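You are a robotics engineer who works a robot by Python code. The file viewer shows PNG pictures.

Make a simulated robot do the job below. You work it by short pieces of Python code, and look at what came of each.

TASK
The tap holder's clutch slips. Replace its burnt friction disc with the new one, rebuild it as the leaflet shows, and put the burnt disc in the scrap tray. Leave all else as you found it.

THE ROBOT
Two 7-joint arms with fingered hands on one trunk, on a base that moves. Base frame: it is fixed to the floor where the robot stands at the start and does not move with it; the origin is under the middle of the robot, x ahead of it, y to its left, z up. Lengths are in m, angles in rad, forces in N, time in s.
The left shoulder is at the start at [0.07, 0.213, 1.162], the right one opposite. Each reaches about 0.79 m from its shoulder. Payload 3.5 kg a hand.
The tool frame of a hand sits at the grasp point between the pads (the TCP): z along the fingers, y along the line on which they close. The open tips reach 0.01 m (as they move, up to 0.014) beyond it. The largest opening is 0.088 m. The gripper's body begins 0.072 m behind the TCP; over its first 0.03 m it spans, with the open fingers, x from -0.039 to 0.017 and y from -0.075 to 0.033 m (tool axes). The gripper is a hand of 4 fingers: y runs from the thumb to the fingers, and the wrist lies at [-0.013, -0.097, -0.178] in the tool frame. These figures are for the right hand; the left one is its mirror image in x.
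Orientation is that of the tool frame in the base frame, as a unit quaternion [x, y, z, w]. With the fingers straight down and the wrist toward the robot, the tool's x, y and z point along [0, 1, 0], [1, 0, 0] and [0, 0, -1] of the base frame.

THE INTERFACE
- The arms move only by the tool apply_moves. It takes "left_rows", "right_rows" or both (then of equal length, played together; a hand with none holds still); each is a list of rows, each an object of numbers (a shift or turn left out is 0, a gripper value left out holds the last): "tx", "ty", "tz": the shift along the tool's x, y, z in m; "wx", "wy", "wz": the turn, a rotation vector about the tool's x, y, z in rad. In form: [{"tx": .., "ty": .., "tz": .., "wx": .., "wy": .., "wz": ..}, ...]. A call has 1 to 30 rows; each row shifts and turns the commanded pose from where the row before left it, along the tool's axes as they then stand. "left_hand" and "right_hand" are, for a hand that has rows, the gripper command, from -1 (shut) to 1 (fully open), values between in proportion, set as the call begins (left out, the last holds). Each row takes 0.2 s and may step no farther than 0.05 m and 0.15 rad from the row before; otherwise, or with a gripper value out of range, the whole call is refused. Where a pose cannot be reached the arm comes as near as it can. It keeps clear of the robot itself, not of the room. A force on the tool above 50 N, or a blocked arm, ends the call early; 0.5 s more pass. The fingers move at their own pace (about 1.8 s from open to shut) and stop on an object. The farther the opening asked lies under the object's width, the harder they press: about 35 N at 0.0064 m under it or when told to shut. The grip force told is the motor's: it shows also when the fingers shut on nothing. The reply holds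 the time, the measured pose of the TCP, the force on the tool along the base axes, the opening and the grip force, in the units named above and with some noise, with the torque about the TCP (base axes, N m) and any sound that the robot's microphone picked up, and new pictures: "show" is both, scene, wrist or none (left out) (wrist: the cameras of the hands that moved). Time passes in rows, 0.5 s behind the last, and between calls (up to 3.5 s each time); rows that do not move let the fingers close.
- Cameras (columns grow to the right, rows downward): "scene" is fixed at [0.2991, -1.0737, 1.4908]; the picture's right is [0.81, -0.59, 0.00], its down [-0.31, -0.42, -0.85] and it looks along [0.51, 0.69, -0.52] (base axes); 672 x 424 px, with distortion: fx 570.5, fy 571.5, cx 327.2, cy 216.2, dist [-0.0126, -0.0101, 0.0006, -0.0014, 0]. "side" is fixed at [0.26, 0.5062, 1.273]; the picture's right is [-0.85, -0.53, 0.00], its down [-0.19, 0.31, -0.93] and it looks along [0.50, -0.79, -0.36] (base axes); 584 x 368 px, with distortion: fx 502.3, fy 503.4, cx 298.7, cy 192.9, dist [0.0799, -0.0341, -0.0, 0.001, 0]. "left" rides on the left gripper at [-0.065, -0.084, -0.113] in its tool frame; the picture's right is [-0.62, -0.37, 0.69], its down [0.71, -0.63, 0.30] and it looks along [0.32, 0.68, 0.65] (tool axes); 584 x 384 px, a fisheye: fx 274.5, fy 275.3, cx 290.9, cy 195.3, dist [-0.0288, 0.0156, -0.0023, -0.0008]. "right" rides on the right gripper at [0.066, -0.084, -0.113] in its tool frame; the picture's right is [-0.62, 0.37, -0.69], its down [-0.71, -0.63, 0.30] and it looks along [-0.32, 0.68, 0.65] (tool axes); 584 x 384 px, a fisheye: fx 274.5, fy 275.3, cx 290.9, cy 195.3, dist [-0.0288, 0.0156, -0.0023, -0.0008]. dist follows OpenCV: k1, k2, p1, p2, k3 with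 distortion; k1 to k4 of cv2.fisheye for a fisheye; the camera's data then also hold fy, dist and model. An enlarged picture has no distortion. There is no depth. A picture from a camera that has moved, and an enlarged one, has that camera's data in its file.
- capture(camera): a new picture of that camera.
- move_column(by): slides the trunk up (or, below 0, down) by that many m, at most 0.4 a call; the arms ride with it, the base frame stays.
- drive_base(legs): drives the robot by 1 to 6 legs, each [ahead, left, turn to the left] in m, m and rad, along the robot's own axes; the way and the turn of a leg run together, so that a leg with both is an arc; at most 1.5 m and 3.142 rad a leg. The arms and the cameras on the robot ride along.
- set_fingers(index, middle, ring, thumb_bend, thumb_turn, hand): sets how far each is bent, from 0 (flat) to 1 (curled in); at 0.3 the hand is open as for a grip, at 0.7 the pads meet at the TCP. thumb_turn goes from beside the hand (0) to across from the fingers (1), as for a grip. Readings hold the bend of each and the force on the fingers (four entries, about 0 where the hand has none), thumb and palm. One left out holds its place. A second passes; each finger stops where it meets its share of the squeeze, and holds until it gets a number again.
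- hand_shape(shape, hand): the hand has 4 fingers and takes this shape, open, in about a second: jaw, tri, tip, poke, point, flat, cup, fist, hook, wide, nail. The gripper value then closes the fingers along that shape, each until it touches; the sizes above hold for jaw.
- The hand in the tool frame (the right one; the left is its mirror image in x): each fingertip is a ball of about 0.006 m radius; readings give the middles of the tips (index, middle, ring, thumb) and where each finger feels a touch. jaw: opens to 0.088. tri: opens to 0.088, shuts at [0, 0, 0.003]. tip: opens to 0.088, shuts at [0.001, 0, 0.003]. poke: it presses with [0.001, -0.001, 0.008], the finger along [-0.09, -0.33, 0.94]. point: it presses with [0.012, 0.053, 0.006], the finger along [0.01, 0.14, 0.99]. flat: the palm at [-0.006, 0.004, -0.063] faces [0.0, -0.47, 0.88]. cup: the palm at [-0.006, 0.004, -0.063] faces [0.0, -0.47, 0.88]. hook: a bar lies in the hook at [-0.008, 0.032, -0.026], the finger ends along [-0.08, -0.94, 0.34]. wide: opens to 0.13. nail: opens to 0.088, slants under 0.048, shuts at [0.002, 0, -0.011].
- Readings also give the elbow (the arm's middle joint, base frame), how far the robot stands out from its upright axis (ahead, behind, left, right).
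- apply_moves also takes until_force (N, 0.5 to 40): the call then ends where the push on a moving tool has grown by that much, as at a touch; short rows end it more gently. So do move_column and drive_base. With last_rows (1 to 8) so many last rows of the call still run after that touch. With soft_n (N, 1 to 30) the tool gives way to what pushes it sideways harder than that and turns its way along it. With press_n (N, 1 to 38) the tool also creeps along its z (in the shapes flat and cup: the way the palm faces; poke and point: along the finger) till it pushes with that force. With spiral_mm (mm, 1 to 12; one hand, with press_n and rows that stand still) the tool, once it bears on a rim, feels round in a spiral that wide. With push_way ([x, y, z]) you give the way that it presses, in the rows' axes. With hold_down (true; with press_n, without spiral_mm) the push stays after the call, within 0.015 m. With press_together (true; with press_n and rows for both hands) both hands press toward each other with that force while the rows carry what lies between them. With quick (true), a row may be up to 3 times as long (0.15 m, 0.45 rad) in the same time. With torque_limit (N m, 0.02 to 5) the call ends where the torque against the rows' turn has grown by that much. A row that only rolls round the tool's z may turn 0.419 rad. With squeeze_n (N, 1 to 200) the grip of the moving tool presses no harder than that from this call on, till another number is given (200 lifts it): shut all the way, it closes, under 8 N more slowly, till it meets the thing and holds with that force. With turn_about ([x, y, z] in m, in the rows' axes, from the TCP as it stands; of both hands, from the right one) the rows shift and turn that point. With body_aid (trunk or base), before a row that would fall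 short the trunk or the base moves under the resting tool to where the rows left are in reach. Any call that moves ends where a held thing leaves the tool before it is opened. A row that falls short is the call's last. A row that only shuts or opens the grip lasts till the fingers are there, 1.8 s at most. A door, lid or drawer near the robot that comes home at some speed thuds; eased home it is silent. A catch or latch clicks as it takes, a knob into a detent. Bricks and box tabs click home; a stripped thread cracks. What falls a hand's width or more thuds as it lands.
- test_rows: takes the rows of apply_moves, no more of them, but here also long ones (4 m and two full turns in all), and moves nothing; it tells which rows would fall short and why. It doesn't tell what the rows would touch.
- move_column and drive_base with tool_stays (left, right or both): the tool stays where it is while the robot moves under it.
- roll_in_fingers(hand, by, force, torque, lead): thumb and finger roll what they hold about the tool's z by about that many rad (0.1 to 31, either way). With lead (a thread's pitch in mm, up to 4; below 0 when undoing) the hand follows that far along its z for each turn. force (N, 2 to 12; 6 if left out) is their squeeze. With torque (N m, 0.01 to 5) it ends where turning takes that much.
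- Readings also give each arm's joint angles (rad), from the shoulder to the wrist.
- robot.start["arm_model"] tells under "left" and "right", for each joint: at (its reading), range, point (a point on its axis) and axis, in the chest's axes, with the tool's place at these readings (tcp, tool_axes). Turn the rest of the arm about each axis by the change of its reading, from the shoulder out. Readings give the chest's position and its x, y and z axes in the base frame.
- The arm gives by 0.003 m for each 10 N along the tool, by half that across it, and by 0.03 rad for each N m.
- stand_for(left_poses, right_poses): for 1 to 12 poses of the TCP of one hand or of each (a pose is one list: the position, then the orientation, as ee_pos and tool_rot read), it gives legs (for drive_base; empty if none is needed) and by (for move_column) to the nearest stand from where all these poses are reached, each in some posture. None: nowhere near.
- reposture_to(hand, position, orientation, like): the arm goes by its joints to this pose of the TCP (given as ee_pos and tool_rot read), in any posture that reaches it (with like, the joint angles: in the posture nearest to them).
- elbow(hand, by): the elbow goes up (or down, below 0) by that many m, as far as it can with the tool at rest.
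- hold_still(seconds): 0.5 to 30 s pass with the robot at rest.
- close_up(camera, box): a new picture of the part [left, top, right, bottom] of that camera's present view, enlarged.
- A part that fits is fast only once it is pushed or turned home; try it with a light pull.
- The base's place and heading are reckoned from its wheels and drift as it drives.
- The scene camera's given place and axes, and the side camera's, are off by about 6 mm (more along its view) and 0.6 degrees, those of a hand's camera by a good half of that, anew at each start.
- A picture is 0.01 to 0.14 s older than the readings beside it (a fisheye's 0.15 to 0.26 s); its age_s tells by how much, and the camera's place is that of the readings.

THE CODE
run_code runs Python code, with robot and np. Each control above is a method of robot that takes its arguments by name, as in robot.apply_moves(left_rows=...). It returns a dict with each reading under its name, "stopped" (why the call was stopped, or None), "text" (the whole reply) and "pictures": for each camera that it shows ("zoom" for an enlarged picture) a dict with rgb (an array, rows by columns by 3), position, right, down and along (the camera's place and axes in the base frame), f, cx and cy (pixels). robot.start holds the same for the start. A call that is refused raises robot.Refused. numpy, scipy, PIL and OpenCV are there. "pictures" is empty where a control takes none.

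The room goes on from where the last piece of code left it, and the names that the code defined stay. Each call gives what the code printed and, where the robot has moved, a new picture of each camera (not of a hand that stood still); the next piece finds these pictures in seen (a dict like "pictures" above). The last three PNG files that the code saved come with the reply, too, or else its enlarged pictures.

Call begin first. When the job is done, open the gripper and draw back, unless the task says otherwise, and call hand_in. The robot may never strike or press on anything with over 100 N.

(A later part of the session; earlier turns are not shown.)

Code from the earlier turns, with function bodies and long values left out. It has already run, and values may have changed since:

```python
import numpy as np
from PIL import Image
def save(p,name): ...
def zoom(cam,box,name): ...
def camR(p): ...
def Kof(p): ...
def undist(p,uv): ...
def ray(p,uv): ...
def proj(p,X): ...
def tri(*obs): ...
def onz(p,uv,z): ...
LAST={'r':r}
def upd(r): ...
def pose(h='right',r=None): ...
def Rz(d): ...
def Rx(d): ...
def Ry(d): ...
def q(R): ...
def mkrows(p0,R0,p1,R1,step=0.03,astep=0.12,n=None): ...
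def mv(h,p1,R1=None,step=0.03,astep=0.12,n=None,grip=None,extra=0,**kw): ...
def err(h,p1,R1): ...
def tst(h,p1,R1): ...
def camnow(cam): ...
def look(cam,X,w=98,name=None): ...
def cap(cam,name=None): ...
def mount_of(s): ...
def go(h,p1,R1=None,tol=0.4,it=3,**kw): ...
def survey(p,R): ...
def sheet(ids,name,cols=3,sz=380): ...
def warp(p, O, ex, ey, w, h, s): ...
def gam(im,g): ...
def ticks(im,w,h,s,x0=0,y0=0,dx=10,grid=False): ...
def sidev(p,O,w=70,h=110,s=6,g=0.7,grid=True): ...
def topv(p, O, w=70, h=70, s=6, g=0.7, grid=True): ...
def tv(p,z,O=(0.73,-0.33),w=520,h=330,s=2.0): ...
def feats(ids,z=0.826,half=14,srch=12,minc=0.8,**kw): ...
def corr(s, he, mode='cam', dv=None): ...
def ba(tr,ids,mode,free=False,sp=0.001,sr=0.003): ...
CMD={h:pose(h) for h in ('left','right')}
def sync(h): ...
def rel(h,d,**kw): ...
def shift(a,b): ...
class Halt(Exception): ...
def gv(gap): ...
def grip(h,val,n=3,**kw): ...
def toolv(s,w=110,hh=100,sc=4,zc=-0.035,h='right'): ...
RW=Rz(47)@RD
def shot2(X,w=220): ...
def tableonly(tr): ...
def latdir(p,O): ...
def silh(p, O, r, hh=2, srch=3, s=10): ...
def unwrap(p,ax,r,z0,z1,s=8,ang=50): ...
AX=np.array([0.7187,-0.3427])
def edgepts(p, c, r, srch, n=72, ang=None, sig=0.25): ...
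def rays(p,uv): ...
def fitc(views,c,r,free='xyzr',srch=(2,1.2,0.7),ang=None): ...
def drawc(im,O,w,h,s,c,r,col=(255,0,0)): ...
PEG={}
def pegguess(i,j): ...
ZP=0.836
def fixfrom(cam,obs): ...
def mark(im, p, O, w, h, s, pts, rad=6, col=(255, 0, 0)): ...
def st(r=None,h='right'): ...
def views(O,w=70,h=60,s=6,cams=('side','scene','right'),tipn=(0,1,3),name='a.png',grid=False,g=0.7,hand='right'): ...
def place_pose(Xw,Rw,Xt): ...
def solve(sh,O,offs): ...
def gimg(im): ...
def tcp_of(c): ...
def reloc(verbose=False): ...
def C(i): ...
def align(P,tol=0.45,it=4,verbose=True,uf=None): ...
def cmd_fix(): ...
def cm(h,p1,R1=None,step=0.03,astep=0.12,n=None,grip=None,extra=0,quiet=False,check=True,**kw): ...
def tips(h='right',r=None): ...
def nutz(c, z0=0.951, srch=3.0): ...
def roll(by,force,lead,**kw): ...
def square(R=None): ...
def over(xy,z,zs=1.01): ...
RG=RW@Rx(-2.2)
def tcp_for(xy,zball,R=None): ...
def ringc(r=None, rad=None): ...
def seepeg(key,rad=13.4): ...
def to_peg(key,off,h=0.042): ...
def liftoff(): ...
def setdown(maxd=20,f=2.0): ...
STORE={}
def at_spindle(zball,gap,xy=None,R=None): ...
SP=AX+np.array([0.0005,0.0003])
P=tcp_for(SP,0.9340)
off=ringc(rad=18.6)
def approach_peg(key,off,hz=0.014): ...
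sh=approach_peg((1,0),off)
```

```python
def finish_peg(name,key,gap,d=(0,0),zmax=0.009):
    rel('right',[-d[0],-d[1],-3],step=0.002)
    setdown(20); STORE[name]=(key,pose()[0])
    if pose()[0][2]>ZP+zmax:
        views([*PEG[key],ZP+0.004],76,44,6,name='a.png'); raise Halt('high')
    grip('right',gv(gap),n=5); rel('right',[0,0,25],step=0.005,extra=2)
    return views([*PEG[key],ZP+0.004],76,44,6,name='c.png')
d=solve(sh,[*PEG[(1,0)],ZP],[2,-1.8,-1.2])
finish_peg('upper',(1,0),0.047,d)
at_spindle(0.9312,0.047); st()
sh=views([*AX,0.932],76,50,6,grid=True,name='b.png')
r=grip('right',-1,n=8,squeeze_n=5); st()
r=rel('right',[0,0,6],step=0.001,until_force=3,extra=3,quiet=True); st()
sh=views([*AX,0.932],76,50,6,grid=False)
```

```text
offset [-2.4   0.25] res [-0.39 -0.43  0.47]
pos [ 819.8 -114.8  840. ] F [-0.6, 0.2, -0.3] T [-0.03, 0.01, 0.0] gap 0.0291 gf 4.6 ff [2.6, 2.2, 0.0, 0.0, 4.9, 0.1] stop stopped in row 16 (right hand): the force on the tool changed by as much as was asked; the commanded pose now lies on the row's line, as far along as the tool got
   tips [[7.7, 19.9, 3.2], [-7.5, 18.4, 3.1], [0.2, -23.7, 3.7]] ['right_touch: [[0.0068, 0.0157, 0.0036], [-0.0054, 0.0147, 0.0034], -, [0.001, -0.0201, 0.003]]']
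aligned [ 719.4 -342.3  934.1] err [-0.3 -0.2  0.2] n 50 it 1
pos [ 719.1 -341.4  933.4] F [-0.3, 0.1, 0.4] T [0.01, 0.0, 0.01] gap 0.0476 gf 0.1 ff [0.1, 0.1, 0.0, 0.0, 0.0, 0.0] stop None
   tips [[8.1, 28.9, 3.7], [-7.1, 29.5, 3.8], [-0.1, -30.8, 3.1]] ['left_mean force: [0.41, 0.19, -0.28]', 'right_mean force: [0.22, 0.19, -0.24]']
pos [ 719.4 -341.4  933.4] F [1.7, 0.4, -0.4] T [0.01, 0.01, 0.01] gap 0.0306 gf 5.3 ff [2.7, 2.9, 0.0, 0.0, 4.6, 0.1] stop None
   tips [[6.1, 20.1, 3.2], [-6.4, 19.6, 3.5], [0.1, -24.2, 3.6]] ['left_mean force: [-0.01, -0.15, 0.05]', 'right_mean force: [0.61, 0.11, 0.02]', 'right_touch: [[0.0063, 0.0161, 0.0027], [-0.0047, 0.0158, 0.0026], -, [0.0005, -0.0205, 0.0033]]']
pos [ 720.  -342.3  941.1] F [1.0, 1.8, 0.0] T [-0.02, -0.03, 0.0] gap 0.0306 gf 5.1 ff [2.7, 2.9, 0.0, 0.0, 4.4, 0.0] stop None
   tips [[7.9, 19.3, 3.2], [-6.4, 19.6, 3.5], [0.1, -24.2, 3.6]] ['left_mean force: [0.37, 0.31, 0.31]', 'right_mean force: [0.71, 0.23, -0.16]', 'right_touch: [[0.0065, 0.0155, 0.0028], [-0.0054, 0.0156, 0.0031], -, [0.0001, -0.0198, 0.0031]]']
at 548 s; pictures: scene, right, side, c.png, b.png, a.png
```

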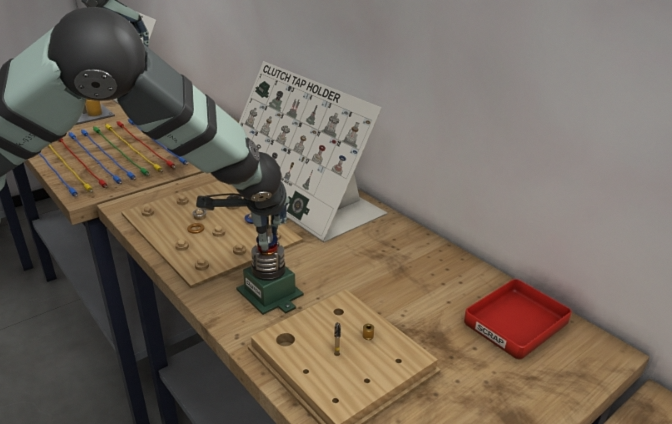

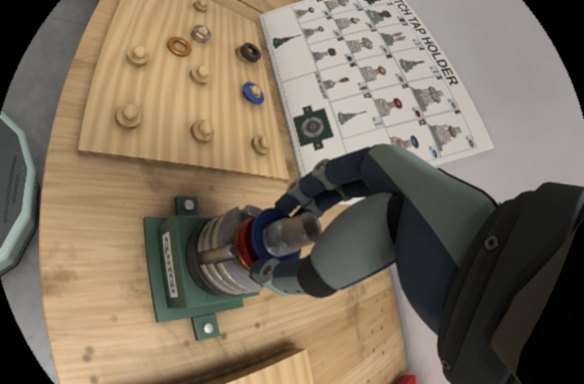

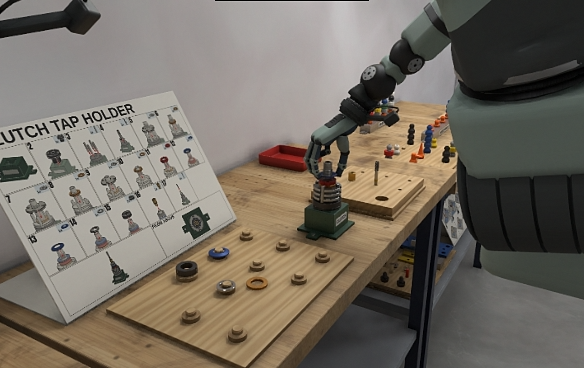

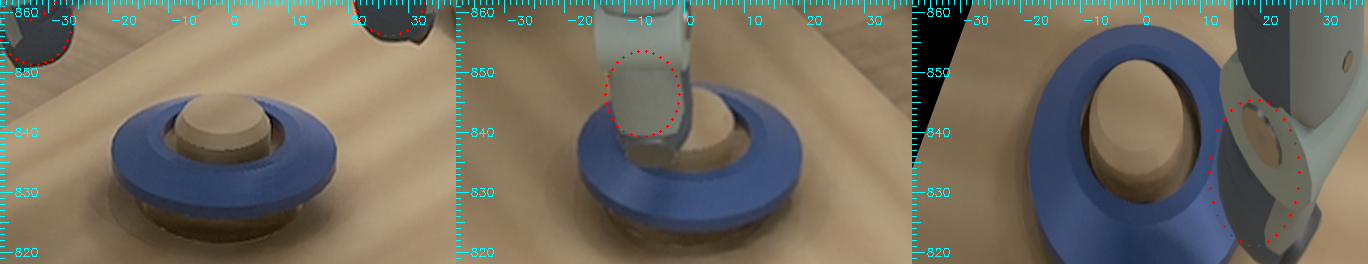

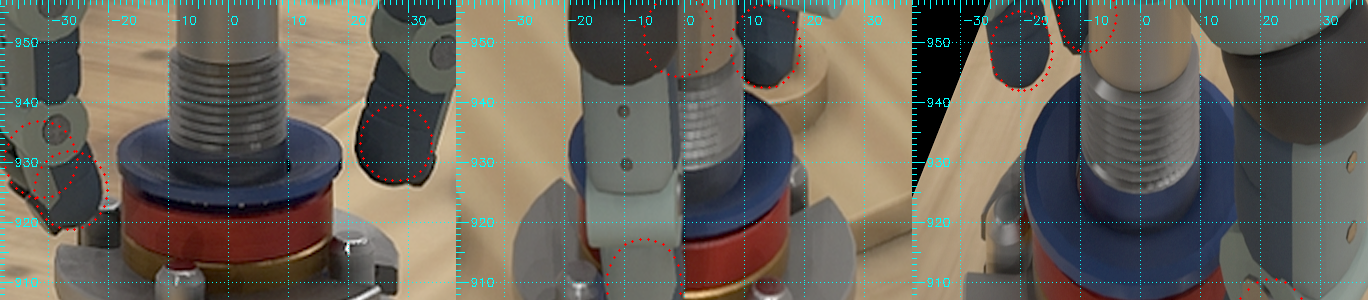

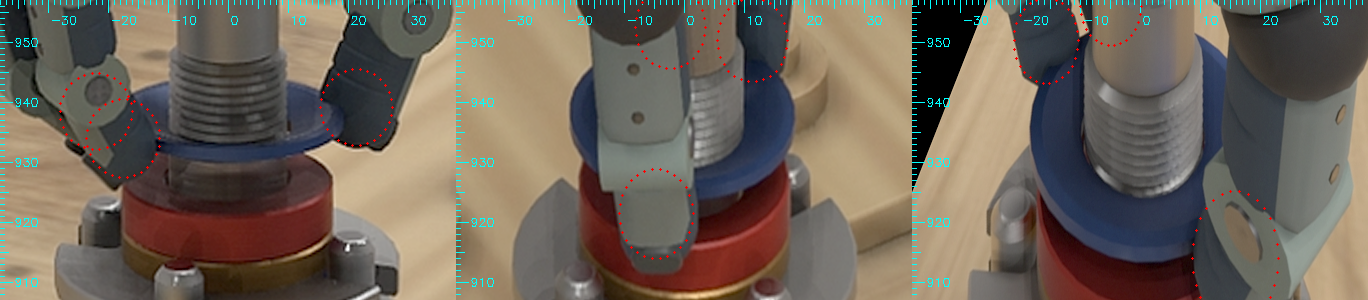

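```python
liftoff(); off=ringc(rad=18.2)
sh=approach_peg((1,-1),off,0.016); print(LAST['r']['right_elbow'])
```

```text
touch [[7.3, 15.7, 3.1], [-6.2, 15.3, 2.9], [0.0, -20.1, 3.1]] centre 0.3 -1.6 res [0.2 0.2 0.4]
peg fit [ 819.9 -198.4] 0.01 0.98 ring [ 817.1 -200.4  876.5] move [2.8 2. ]
pos [ 820.3 -197.4  854.5] F [0.2, -0.2, -0.1] T [-0.05, 0.0, -0.02] gap 0.0305 gf 5.2 ff [2.4, 2.7, 0.1, 0.1, 4.8, 0.0] stop None
   tips [[7.9, 19.3, 3.2], [-6.5, 20.2, 3.2], [0.1, -23.9, 2.9]] ['left_mean force: [0.12, 0.08, -0.34]', 'right_mean force: [-0.13, -0.01, -0.14]', 'right_touch: [[0.0068, 0.0161, 0.0029], [-0.0043, 0.015, 0.0028], -, [0.0014, -0.0206, 0.0032]]']
[0.5631, -0.3569, 1.2435]
at 560 s; pictures: scene, right, side, b.png, a.png
```

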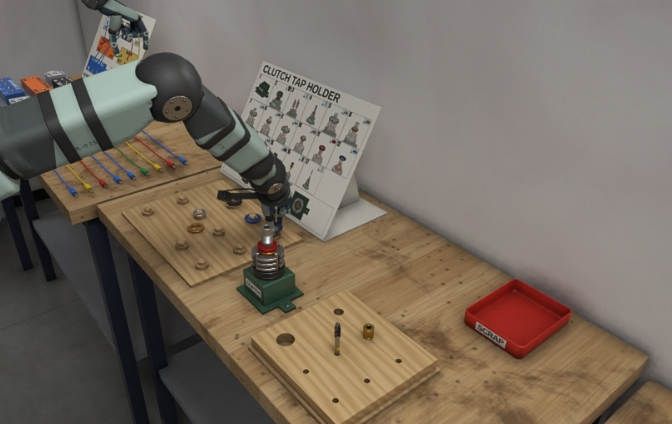

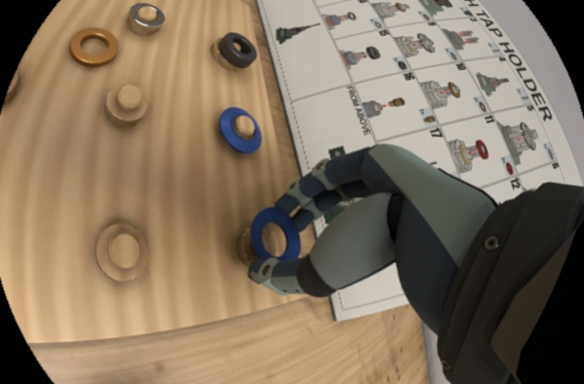

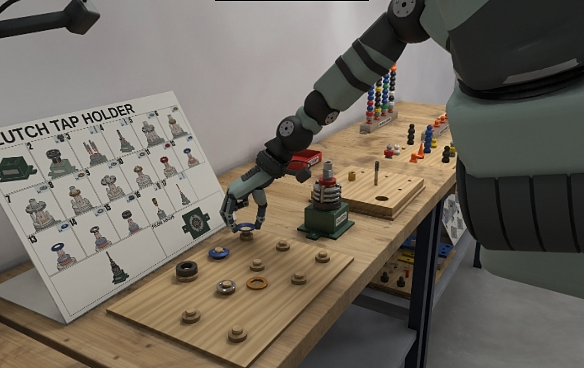

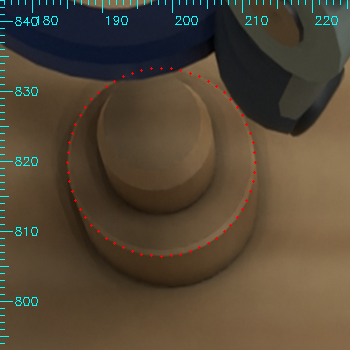

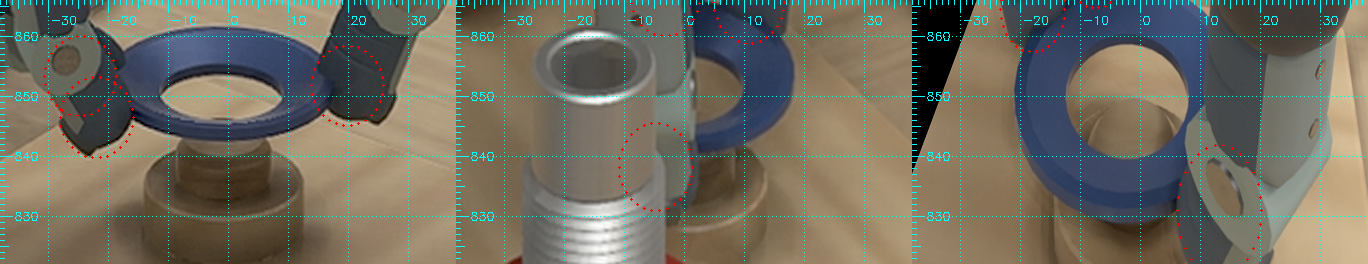

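```python
finish_peg('lower',(1,-1),0.047,(0,0),zmax=0.012)
at_spindle(0.9245,0.045); st()
sh=views([*AX,0.925],76,50,6,grid=True,name='b.png')
r=grip('right',-1,n=8,squeeze_n=6); st()
r=rel('right',[0,0,6],step=0.001,until_force=3,extra=3,quiet=True); st()
sh=views([*AX,0.925],76,50,6,grid=False)
```

```text
pos [ 820.8 -198.2  839.5] F [0.6, -0.1, 1.7] T [-0.03, 0.03, -0.01] gap 0.0254 gf 5.3 ff [1.8, 2.0, 0.0, 0.1, 4.0, 0.0] stop stopped in row 15 (right hand): the force on the tool changed by as much as was asked; the commanded pose now lies on the row's line, as far along as the tool got
   tips [[8.1, 16.8, 3.2], [-6.8, 15.2, 3.5], [-0.2, -21.7, 2.0]] ['right_touch: [[0.0077, 0.013, 0.0015], [-0.0049, 0.0115, 0.001], -, [0.0002, -0.0154, 0.0018]]']
aligned [ 719.1 -343.   928.6] err [ 0.   0.5 -1. ] n 48 it 3
pos [ 717.9 -340.8  929.1] F [0.3, 0.2, -0.6] T [-0.05, 0.07, 0.0] gap 0.0448 gf 0.1 ff [0.0, 0.0, 0.0, 0.0, 0.0, 0.1] stop None
   tips [[7.8, 29.5, 3.1], [-6.5, 28.2, 3.3], [-0.1, -29.2, 1.9]] ['left_mean force: [0.28, -0.2, -0.27]', 'right_mean force: [0.04, -0.16, 0.22]']
pos [ 717.8 -340.7  929.2] F [0.6, 1.3, 0.6] T [-0.02, 0.0, 0.0] gap 0.0289 gf 6.0 ff [2.8, 2.8, 0.0, 0.0, 5.3, 0.0] stop None
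   tips [[7.4, 19.3, 3.1], [-7.5, 19.6, 3.4], [-0.1, -21.7, 1.6]] ['left_mean force: [0.0, 0.01, -0.04]', 'right_mean force: [0.03, 0.1, 0.29]', 'right_touch: [[0.0063, 0.0158, 0.003], [-0.0045, 0.0161, 0.0032], -, [0.0003, -0.0172, 0.0027]]']
pos [ 720.  -342.2  935. ] F [0.0, -0.1, 0.0] T [-0.01, 0.03, -0.01] gap 0.0288 gf 6.2 ff [2.6, 2.7, 0.0, 0.1, 5.1, 0.1] stop None
   tips [[7.4, 19.3, 3.1], [-7.5, 19.6, 3.4], [-0.5, -22.5, 3.0]] ['left_mean force: [-0.3, -0.18, -0.24]', 'right_mean force: [-0.32, -0.4, -0.6]', 'right_touch: [[0.0075, 0.0155, 0.0024], [-0.0047, 0.0155, 0.0033], -, [-0.0003, -0.018, 0.003]]']
at 588 s; pictures: scene, right, side, c.png, b.png, a.png
```

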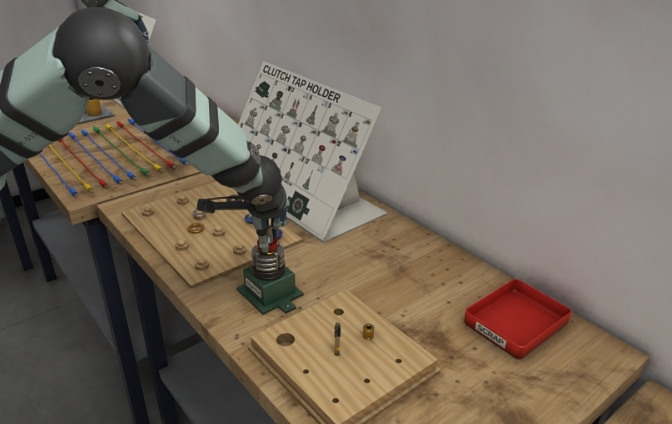

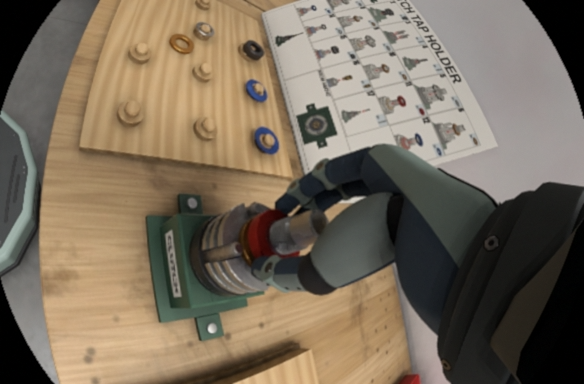

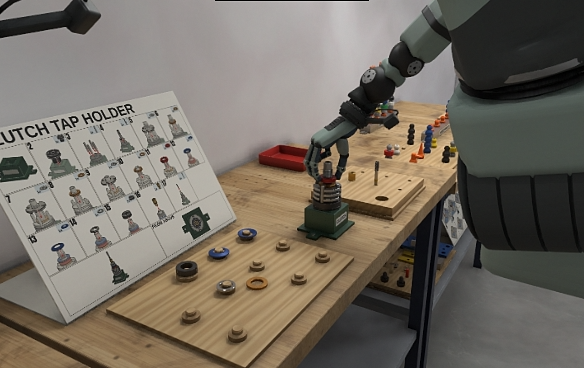

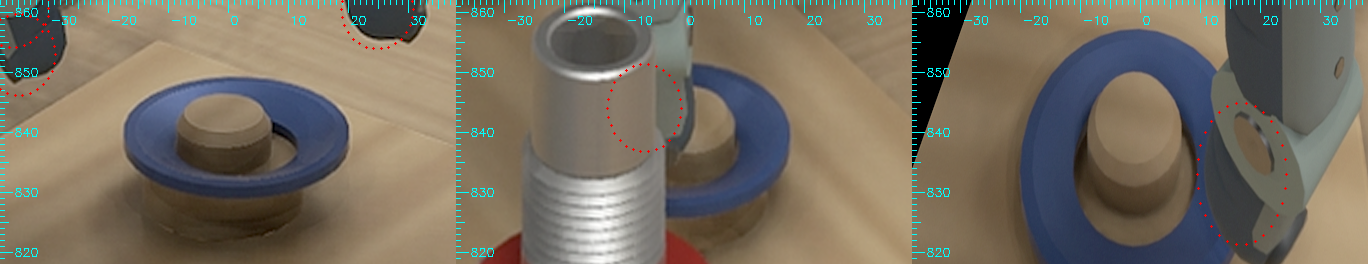

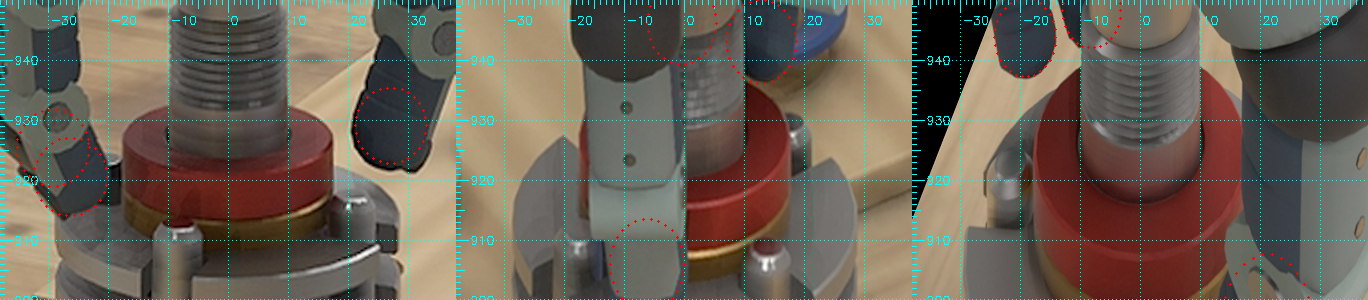

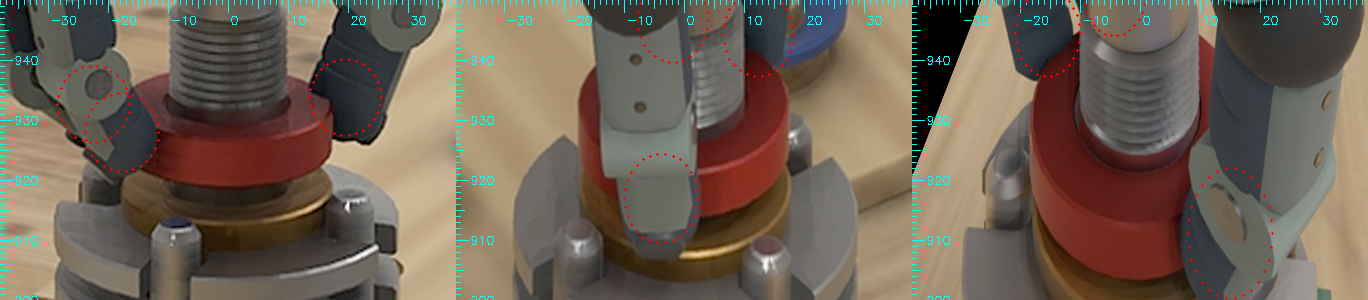

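```python
liftoff(); off=ringc(rad=17.5)
sh=approach_peg((0,0),off,0.018)
```

```text
touch [[6.9, 15.8, 3.2], [-4.9, 16.9, 2.8], [0.0, -16.9, 2.3]] centre 0.5 0.2 res [-0.1 -0.3 -0.4]
peg fit [ 732.6 -116.9] 0.09 0.95 ring [ 732.8 -117.6  876. ] move [-0.3  0.6]
pos [ 729.1 -117.6  858. ] F [-0.2, -0.1, 1.1] T [-0.01, 0.01, -0.02] gap 0.0283 gf 6.3 ff [3.2, 2.0, 0.0, 0.1, 5.0, 0.0] stop None
   tips [[7.2, 19.5, 3.2], [-8.0, 19.7, 4.2], [0.7, -21.8, 3.1]] ['left_mean force: [0.16, -0.43, -0.04]', 'right_mean force: [0.29, -0.02, -0.57]', 'right_touch: [[0.0068, 0.0157, 0.0032], [-0.0047, 0.0153, 0.0031], -, [0.0006, -0.0167, 0.0036]]']
at 602 s; pictures: scene, right, side, b.png, a.png
```

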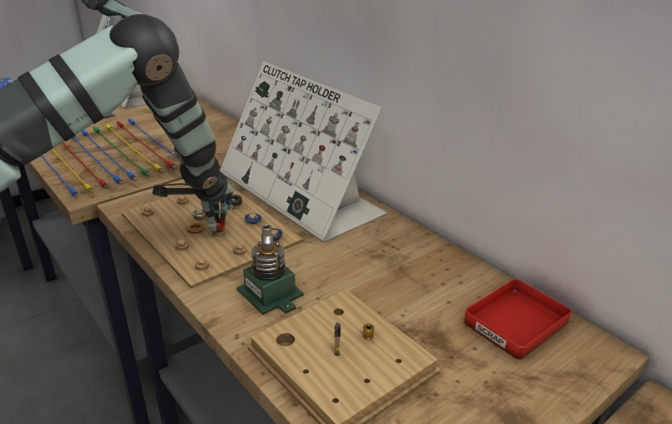

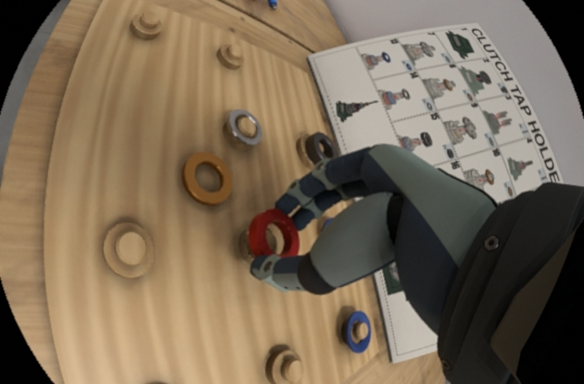

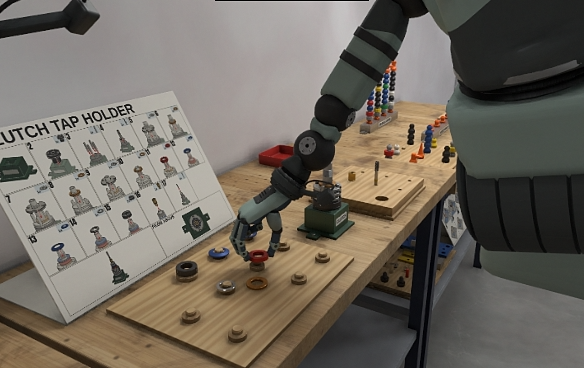

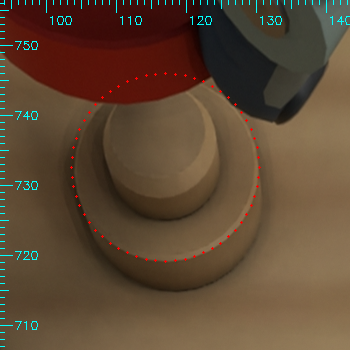

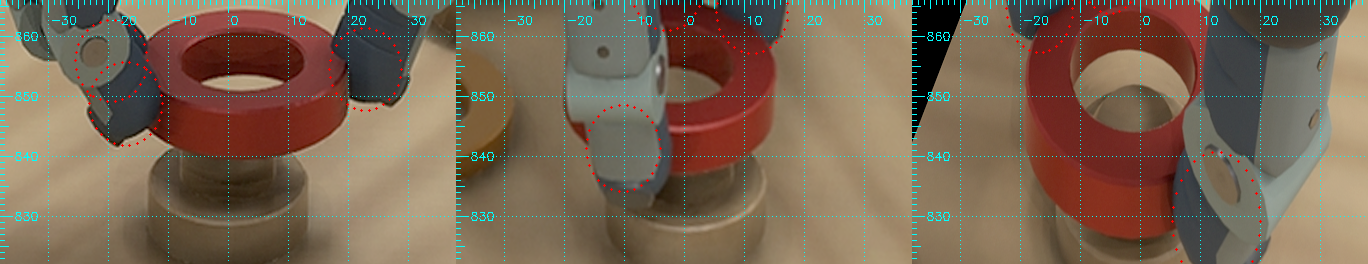

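```python
d=solve(sh,[*PEG[(0,0)],ZP],[2.5,-2.7,0])
def setdown(maxd=20,f=1.5):
    r=rel('right',[0,0,-maxd],step=0.0007,until_force=f,quiet=True); st()
    if not r['stopped']: raise Halt('no touch')
    return r
finish_peg('red',(0,0),0.046,d,zmax=0.012)
over(AX+[-0.01,0],0.99); cmd_fix()
sh=views([*AX,0.915],70,60,7,grid=False,g=0.6,tipn=(0,))
z=look('right',[0.693,-0.07,0.83],100,'b.png')
```

```text
offset [-2.98 -0.48] res [ 0.16  0.18 -0.18]
pos [ 734.2 -115.3  845.1] F [-0.4, 0.6, -0.4] T [0.0, -0.01, -0.02] gap 0.0311 gf 6.0 ff [2.6, 3.0, 0.0, 0.0, 5.4, 0.1] stop stopped in row 18 (right hand): the force on the tool changed by as much as was asked; the commanded pose now lies on the row's line, as far along as the tool got
   tips [[7.2, 19.5, 3.2], [-7.4, 20.1, 2.8], [0.5, -21.9, 2.1]] ['right_touch: [[0.0066, 0.0167, 0.0025], [-0.0049, 0.0164, 0.0035], -, [-0.0003, -0.0179, 0.0025]]']
at 617 s; pictures: scene, right, side, c.png, a.png, b.png
```

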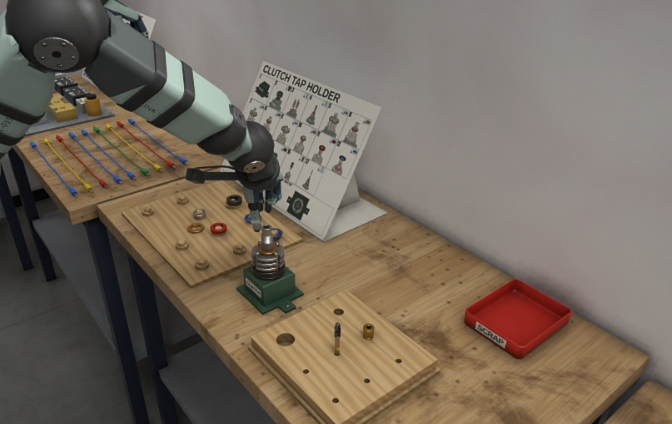

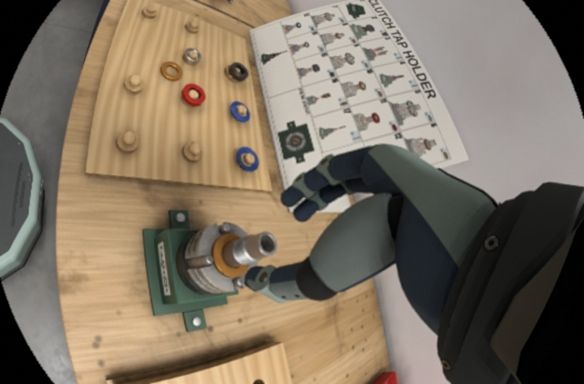

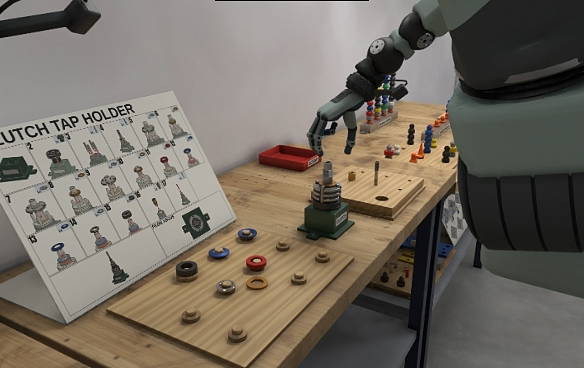

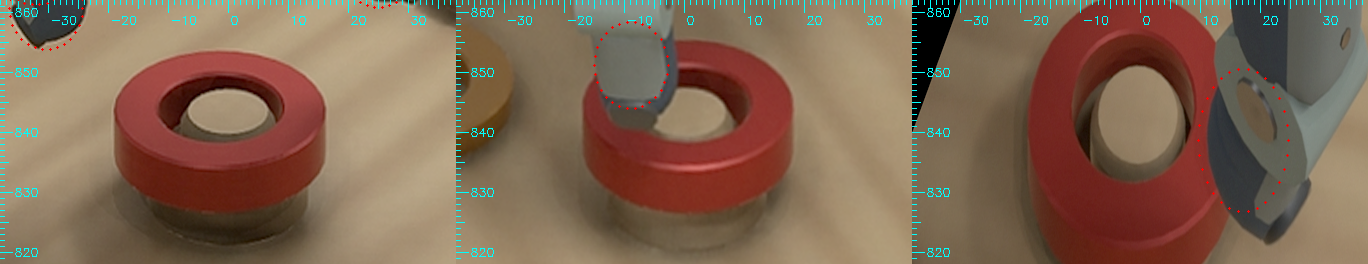

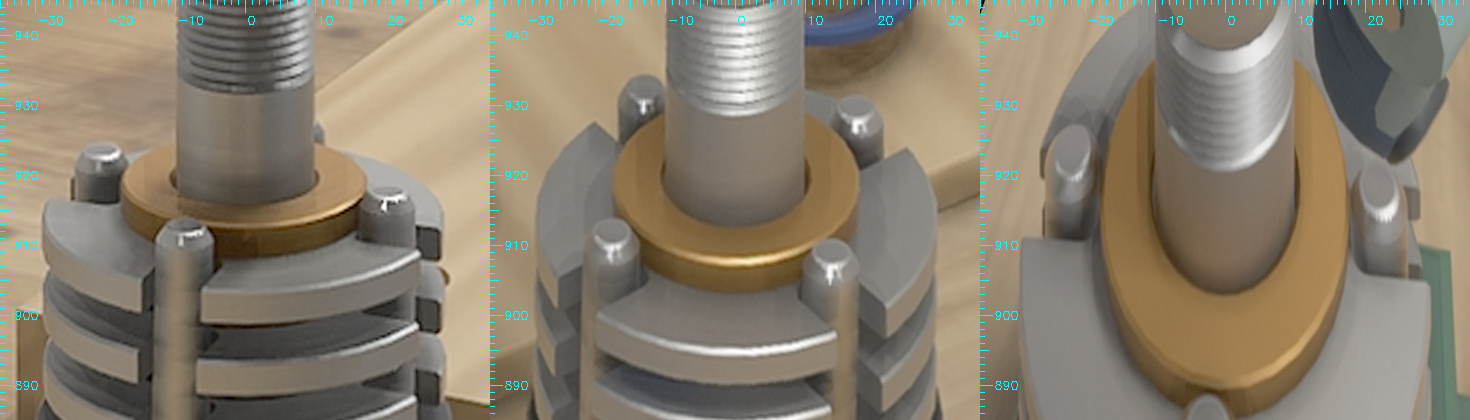

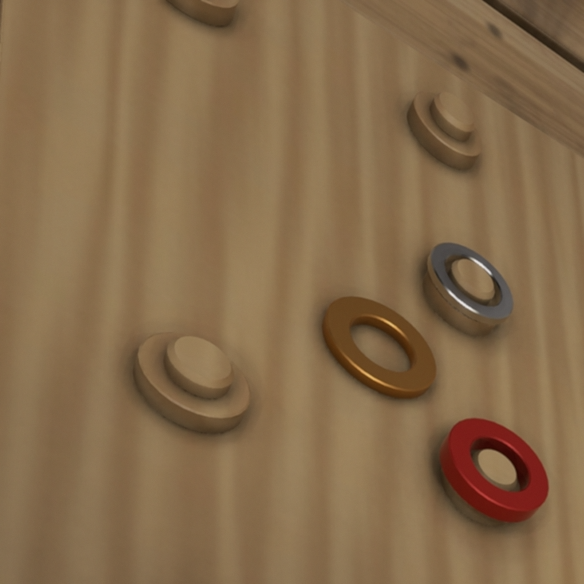

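```python
SP=AX+np.array([0.0003,0.0008])
at_spindle(0.9235,0.042); st()
r=rel('right',[0,0,-4],step=0.0005,until_force=1.5,quiet=True,extra=2); st(); print(reloc()[0])
sh=views([*AX,0.92],76,50,6,grid=True,name='b.png')
```

```text
aligned [ 719.2 -342.2  926.2] err [-0.3  0.2  0.4] n 48 it 2
pos [ 718.6 -340.5  926.8] F [0.3, 0.5, 0.4] T [0.0, -0.04, 0.01] gap 0.0418 gf 0.0 ff [0.0, 0.1, 0.1, 0.0, 0.0, 0.0] stop None
   tips [[6.9, 27.0, 2.8], [-7.4, 26.5, 3.0], [0.8, -27.7, 2.8]] ['left_mean force: [-0.05, -0.32, -0.1]', 'right_mean force: [0.26, 0.21, -0.17]']
pos [ 718.9 -341.9  923.4] F [-0.2, 0.1, 2.3] T [-0.04, 0.07, -0.05] gap 0.042 gf 0.2 ff [0.1, 0.1, 0.1, 0.0, 2.2, 0.1] stop stopped in row 11 (right hand): the force on the tool changed by as much as was asked; the commanded pose now lies on the row's line, as far along as the tool got
   tips [[6.9, 27.0, 2.8], [-7.4, 26.5, 3.0], [0.5, -27.0, 3.0]] ['left_mean force: [0.2, -0.07, 0.03]', 'right_mean force: [-0.01, 0.52, 1.65]', 'right_touch: [-, -, -, [0.0, -0.0285, 0.0089]]']
[ 0.7189 -0.3421  0.9244]
at 630 s; pictures: scene, right, side, b.png
```

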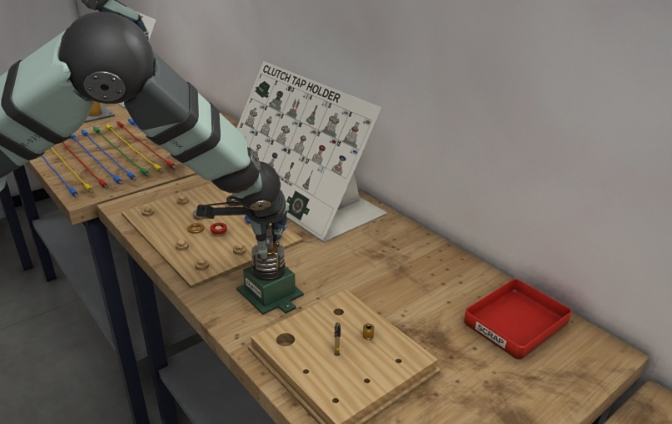

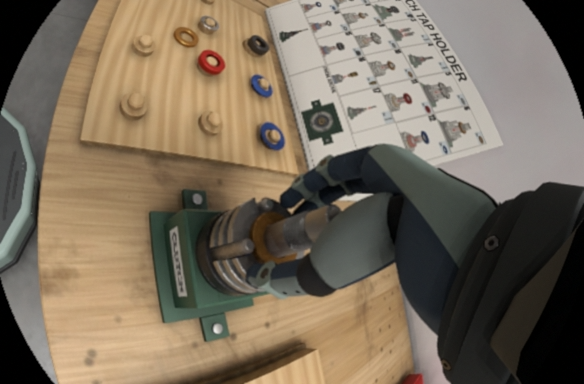

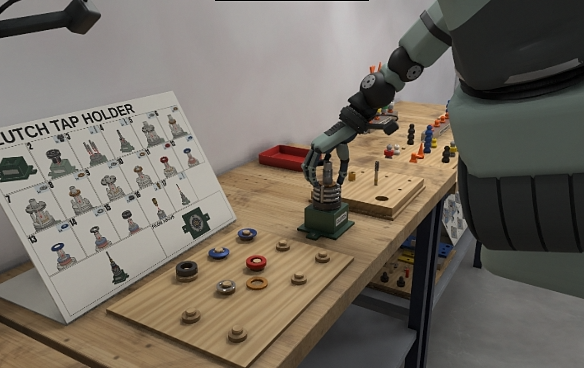

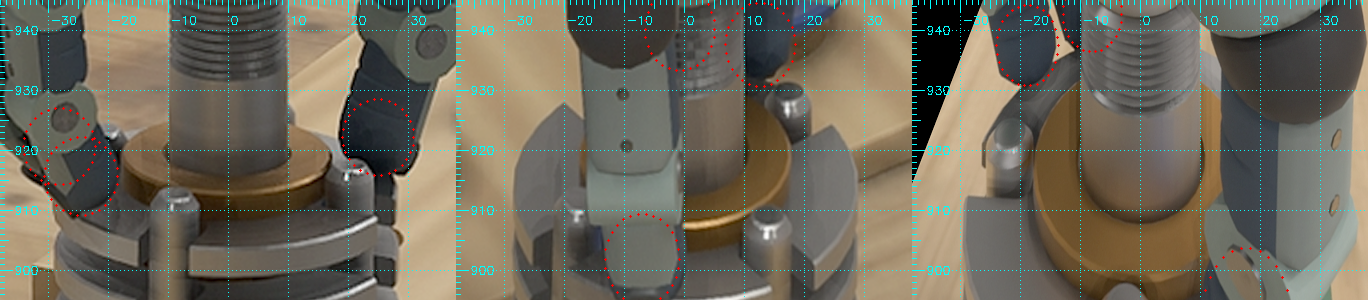

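```python
RG=RW@Rx(-0.3)
cmd_fix(); cm('right',CMD['right'][0]+[0,0,0.001],RG,extra=2)
P=tcp_for(SP,0.9215); align(P,tol=0.3,it=3); st()
r=grip('right',-1,n=8,squeeze_n=5); st()
r=rel('right',[0,0,8],step=0.001,until_force=3,extra=3,quiet=True); st()
r=upd(robot.hold_still(seconds=4)); st()
sh=views([*AX,0.922],76,50,6,grid=False)
```

```text
aligned [ 718.7 -342.   924.7] err [ 0.3  0.1 -0.1] n 46 it 2
pos [ 718.1 -340.5  924.3] F [-0.5, 0.1, 1.3] T [0.08, -0.03, 0.01] gap 0.0417 gf 0.1 ff [0.0, 1.1, 0.0, 0.1, 0.0, 0.1] stop None
   tips [[6.9, 27.0, 2.8], [-7.4, 26.5, 3.0], [0.3, -27.0, 1.8]] ['left_mean force: [0.2, 0.22, -0.15]', 'right_mean force: [-0.03, 0.14, 1.04]', 'right_touch: [-, [-0.0086, 0.0257, 0.0101], -, -]']
pos [ 717.2 -341.   925.2] F [-0.1, -0.6, 2.6] T [-0.02, 0.01, 0.03] gap 0.0273 gf 4.8 ff [1.5, 2.7, 0.0, 0.0, 4.5, 0.0] stop None
   tips [[7.4, 19.5, 3.9], [-7.1, 19.0, 3.0], [0.1, -20.6, 3.5]] ['left_mean force: [0.12, 0.11, -0.1]', 'right_mean force: [-0.21, -0.11, 2.17]', 'right_touch: [[0.0049, 0.0155, 0.0054], [-0.0066, 0.0155, 0.0054], -, [-0.0001, -0.0181, 0.0042]]']
pos [ 718.9 -341.5  933. ] F [0.7, -0.1, -0.2] T [0.0, -0.01, 0.04] gap 0.0251 gf 4.9 ff [0.6, 2.4, 0.0, 0.1, 2.6, 0.0] stop None
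   tips [[7.4, 16.2, 2.7], [-6.9, 17.8, 2.7], [0.4, -17.3, 1.3]] ['left_mean force: [0.11, 0.01, -0.05]', 'right_mean force: [0.05, 0.07, -0.12]', 'right_touch: [[0.0042, 0.0168, 0.0092], [-0.0036, 0.0159, 0.0084], -, [-0.0041, -0.0174, 0.0082]]']
pos [ 718.9 -341.4  932.9] F [-0.2, -1.1, -0.6] T [0.0, -0.02, 0.01] gap 0.0251 gf 4.4 ff [0.7, 2.4, 0.0, 0.1, 2.6, 0.0] stop None
   tips [[7.4, 16.2, 2.7], [-6.9, 17.8, 2.7], [0.4, -17.3, 1.3]] ['left_mean force: [0.17, -0.01, -0.1]', 'right_mean force: [0.15, -0.01, -0.26]', 'right_touch: [[0.0045, 0.0157, 0.0088], [-0.0038, 0.0163, 0.0088], -, [-0.0035, -0.0175, 0.0081]]']
at 641 s; pictures: scene, right, side, a.png
```

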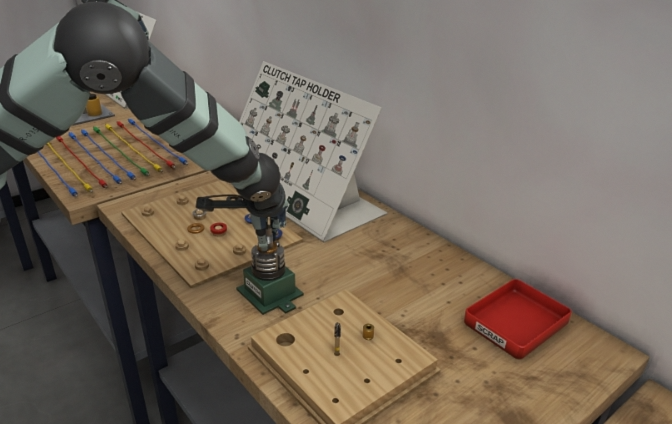

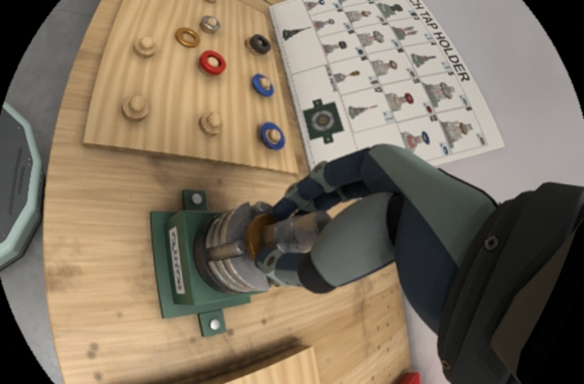

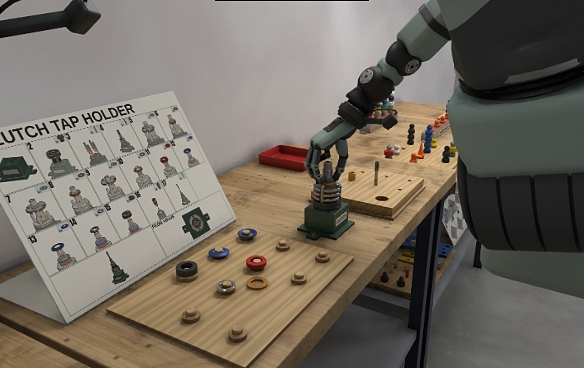

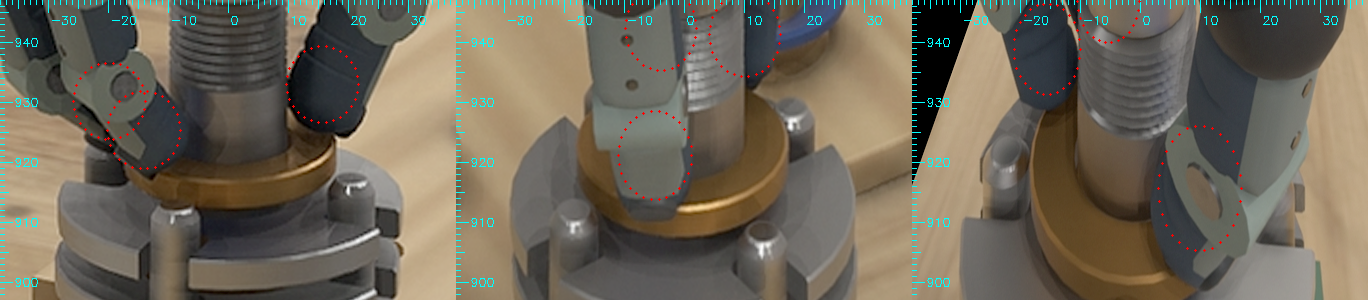

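```python
r=rel('right',[0,0,-3.5],step=0.0007,until_force=1.5,quiet=True); st()
grip('right',gv(0.045),n=4)
rel('right',[0,0,5],extra=1)
grip('right',gv(0.068),n=5); st()
RG=RW@Rx(-0.8); square(RG)
P=tcp_for(SP,0.9122)
align(P+[0,0,0.018],tol=0.6,verbose=False) if abs(CMD['right'][0][2]-P[2]-0.018)<0.007 else None
cm('right',CMD['right'][0]*[1,1,0]+[0,0,P[2]+0.002],step=0.003,until_force=2,extra=3)
align(P,tol=0.4,it=3); st()
sh=views([*AX,0.935],96,100,4.5,grid=True,name='a.png')
```

```text
pos [ 717.  -339.8  929.7] F [-0.9, -0.8, 0.1] T [-0.01, 0.01, 0.01] gap 0.0251 gf 5.0 ff [0.5, 2.2, 0.1, 0.0, 2.9, 0.0] stop None
   tips [[6.8, 15.1, 2.8], [-6.9, 17.8, 2.7], [0.4, -17.3, 1.3]] ['right_touch: [[0.0037, 0.0162, 0.0092], [-0.0041, 0.0164, 0.0088], -, [-0.003, -0.0171, 0.0077]]']
pos [ 718.  -340.7  934.1] F [0.0, -0.8, -0.2] T [0.05, 0.02, -0.01] gap 0.0678 gf 0.0 ff [0.1, 0.0, 0.0, 0.0, 0.0, 0.1] stop None
   tips [[8.0, 40.4, 3.3], [-7.3, 40.2, 3.0], [-0.5, -41.2, 2.3]] ['left_mean force: [0.16, -0.09, 0.11]', 'right_mean force: [-0.05, 0.05, 0.14]']
aligned [ 718.7 -341.8  915.6] err [ 0.2 -0.2 -0.3] n 43 it 1
pos [ 717.3 -340.6  916.1] F [-0.6, 0.1, -0.3] T [-0.01, 0.0, 0.02] gap 0.0678 gf 0.0 ff [0.0, 0.1, 0.0, 0.0, 0.0, 0.0] stop None
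   tips [[8.0, 40.4, 3.3], [-7.3, 40.2, 3.0], [-0.5, -41.2, 2.3]] ['left_mean force: [-0.05, 0.1, 0.1]', 'right_mean force: [0.03, 0.16, 0.32]']
at 651 s; pictures: scene, right, side, a.png
```

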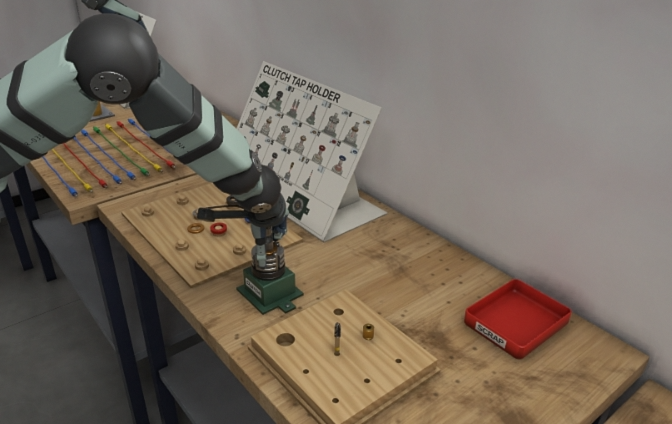

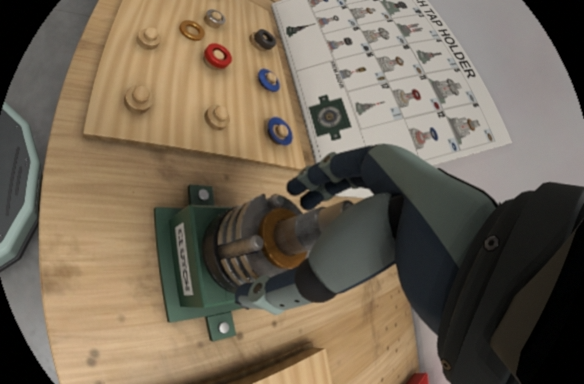

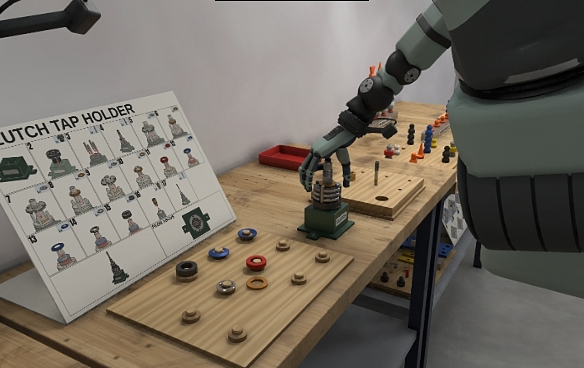

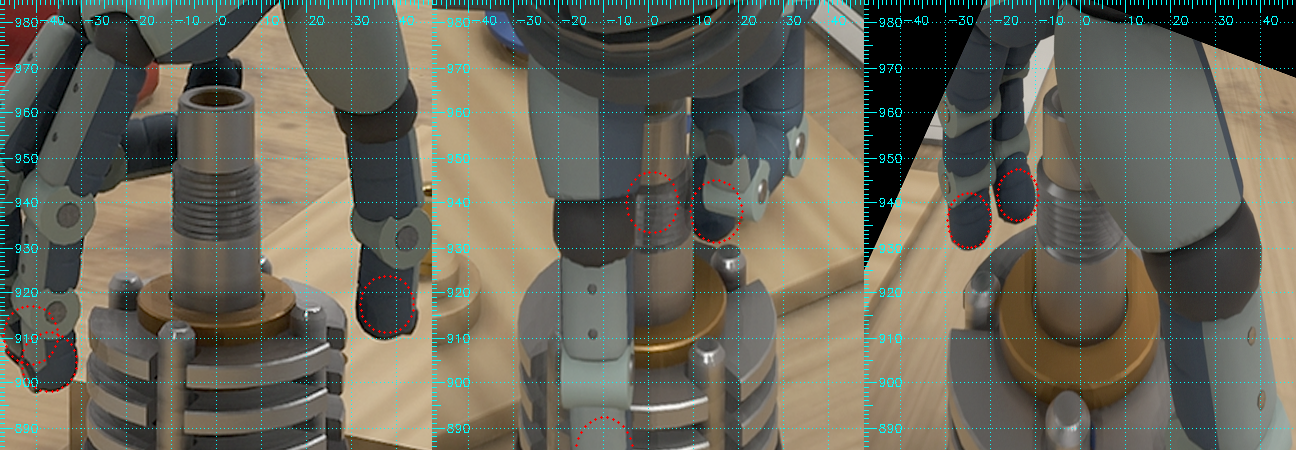

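```python
r=grip('right',-1,n=8,squeeze_n=8); st()
r=rel('right',[0,0,14],step=0.001,until_force=4,extra=3,quiet=True); st()
sh=views([*AX,0.917],90,56,5,grid=False,name='b.png',g=0.55)
r=upd(robot.hold_still(seconds=10)); st()
sh=views([*AX,0.917],90,56,5,grid=False,g=0.55)
```

```text
pos [ 717.2 -340.7  916.1] F [0.0, -0.4, 0.6] T [0.03, 0.03, -0.02] gap 0.0527 gf 8.4 ff [3.3, 3.6, 0.0, 0.1, 7.4, 0.0] stop None
   tips [[8.1, 31.1, 4.6], [-6.8, 32.1, 4.0], [-0.2, -33.1, 3.7]] ['left_mean force: [-0.23, 0.18, 0.08]', 'right_mean force: [-0.16, -0.15, 0.11]', 'right_touch: [[0.0069, 0.0265, 0.0029], [-0.007, 0.0282, 0.0038], -, [-0.0001, -0.0293, 0.003]]']
pos [ 718.6 -340.9  927.8] F [-0.6, 0.6, -1.3] T [0.0, 0.0, 0.03] gap 0.0527 gf 8.2 ff [3.4, 3.7, 0.0, 0.0, 7.1, 0.0] stop None
   tips [[8.1, 31.1, 4.6], [-6.8, 32.1, 4.0], [-0.2, -33.1, 3.7]] ['left_mean force: [0.0, -0.32, 0.72]', 'right_mean force: [0.05, 0.11, -1.14]', 'right_touch: [[0.007, 0.0271, 0.0046], [-0.007, 0.0281, 0.0034], -, [-0.0004, -0.0291, 0.0029]]']
pos [ 718.6 -340.9  927.7] F [-0.9, -0.6, -0.3] T [0.02, 0.02, 0.02] gap 0.0527 gf 8.4 ff [3.5, 3.8, 0.0, 0.0, 7.1, 0.0] stop None
   tips [[8.1, 31.1, 4.6], [-6.8, 32.1, 4.0], [-0.2, -33.1, 3.7]] ['left_mean force: [-0.03, -0.01, 0.0]', 'right_mean force: [-0.16, 0.17, -1.02]', 'right_touch: [[0.0071, 0.0269, 0.004], [-0.0068, 0.0281, 0.0035], -, [0.0002, -0.0287, 0.0027]]']
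at 667 s; pictures: scene, right, side, b.png, a.png
```

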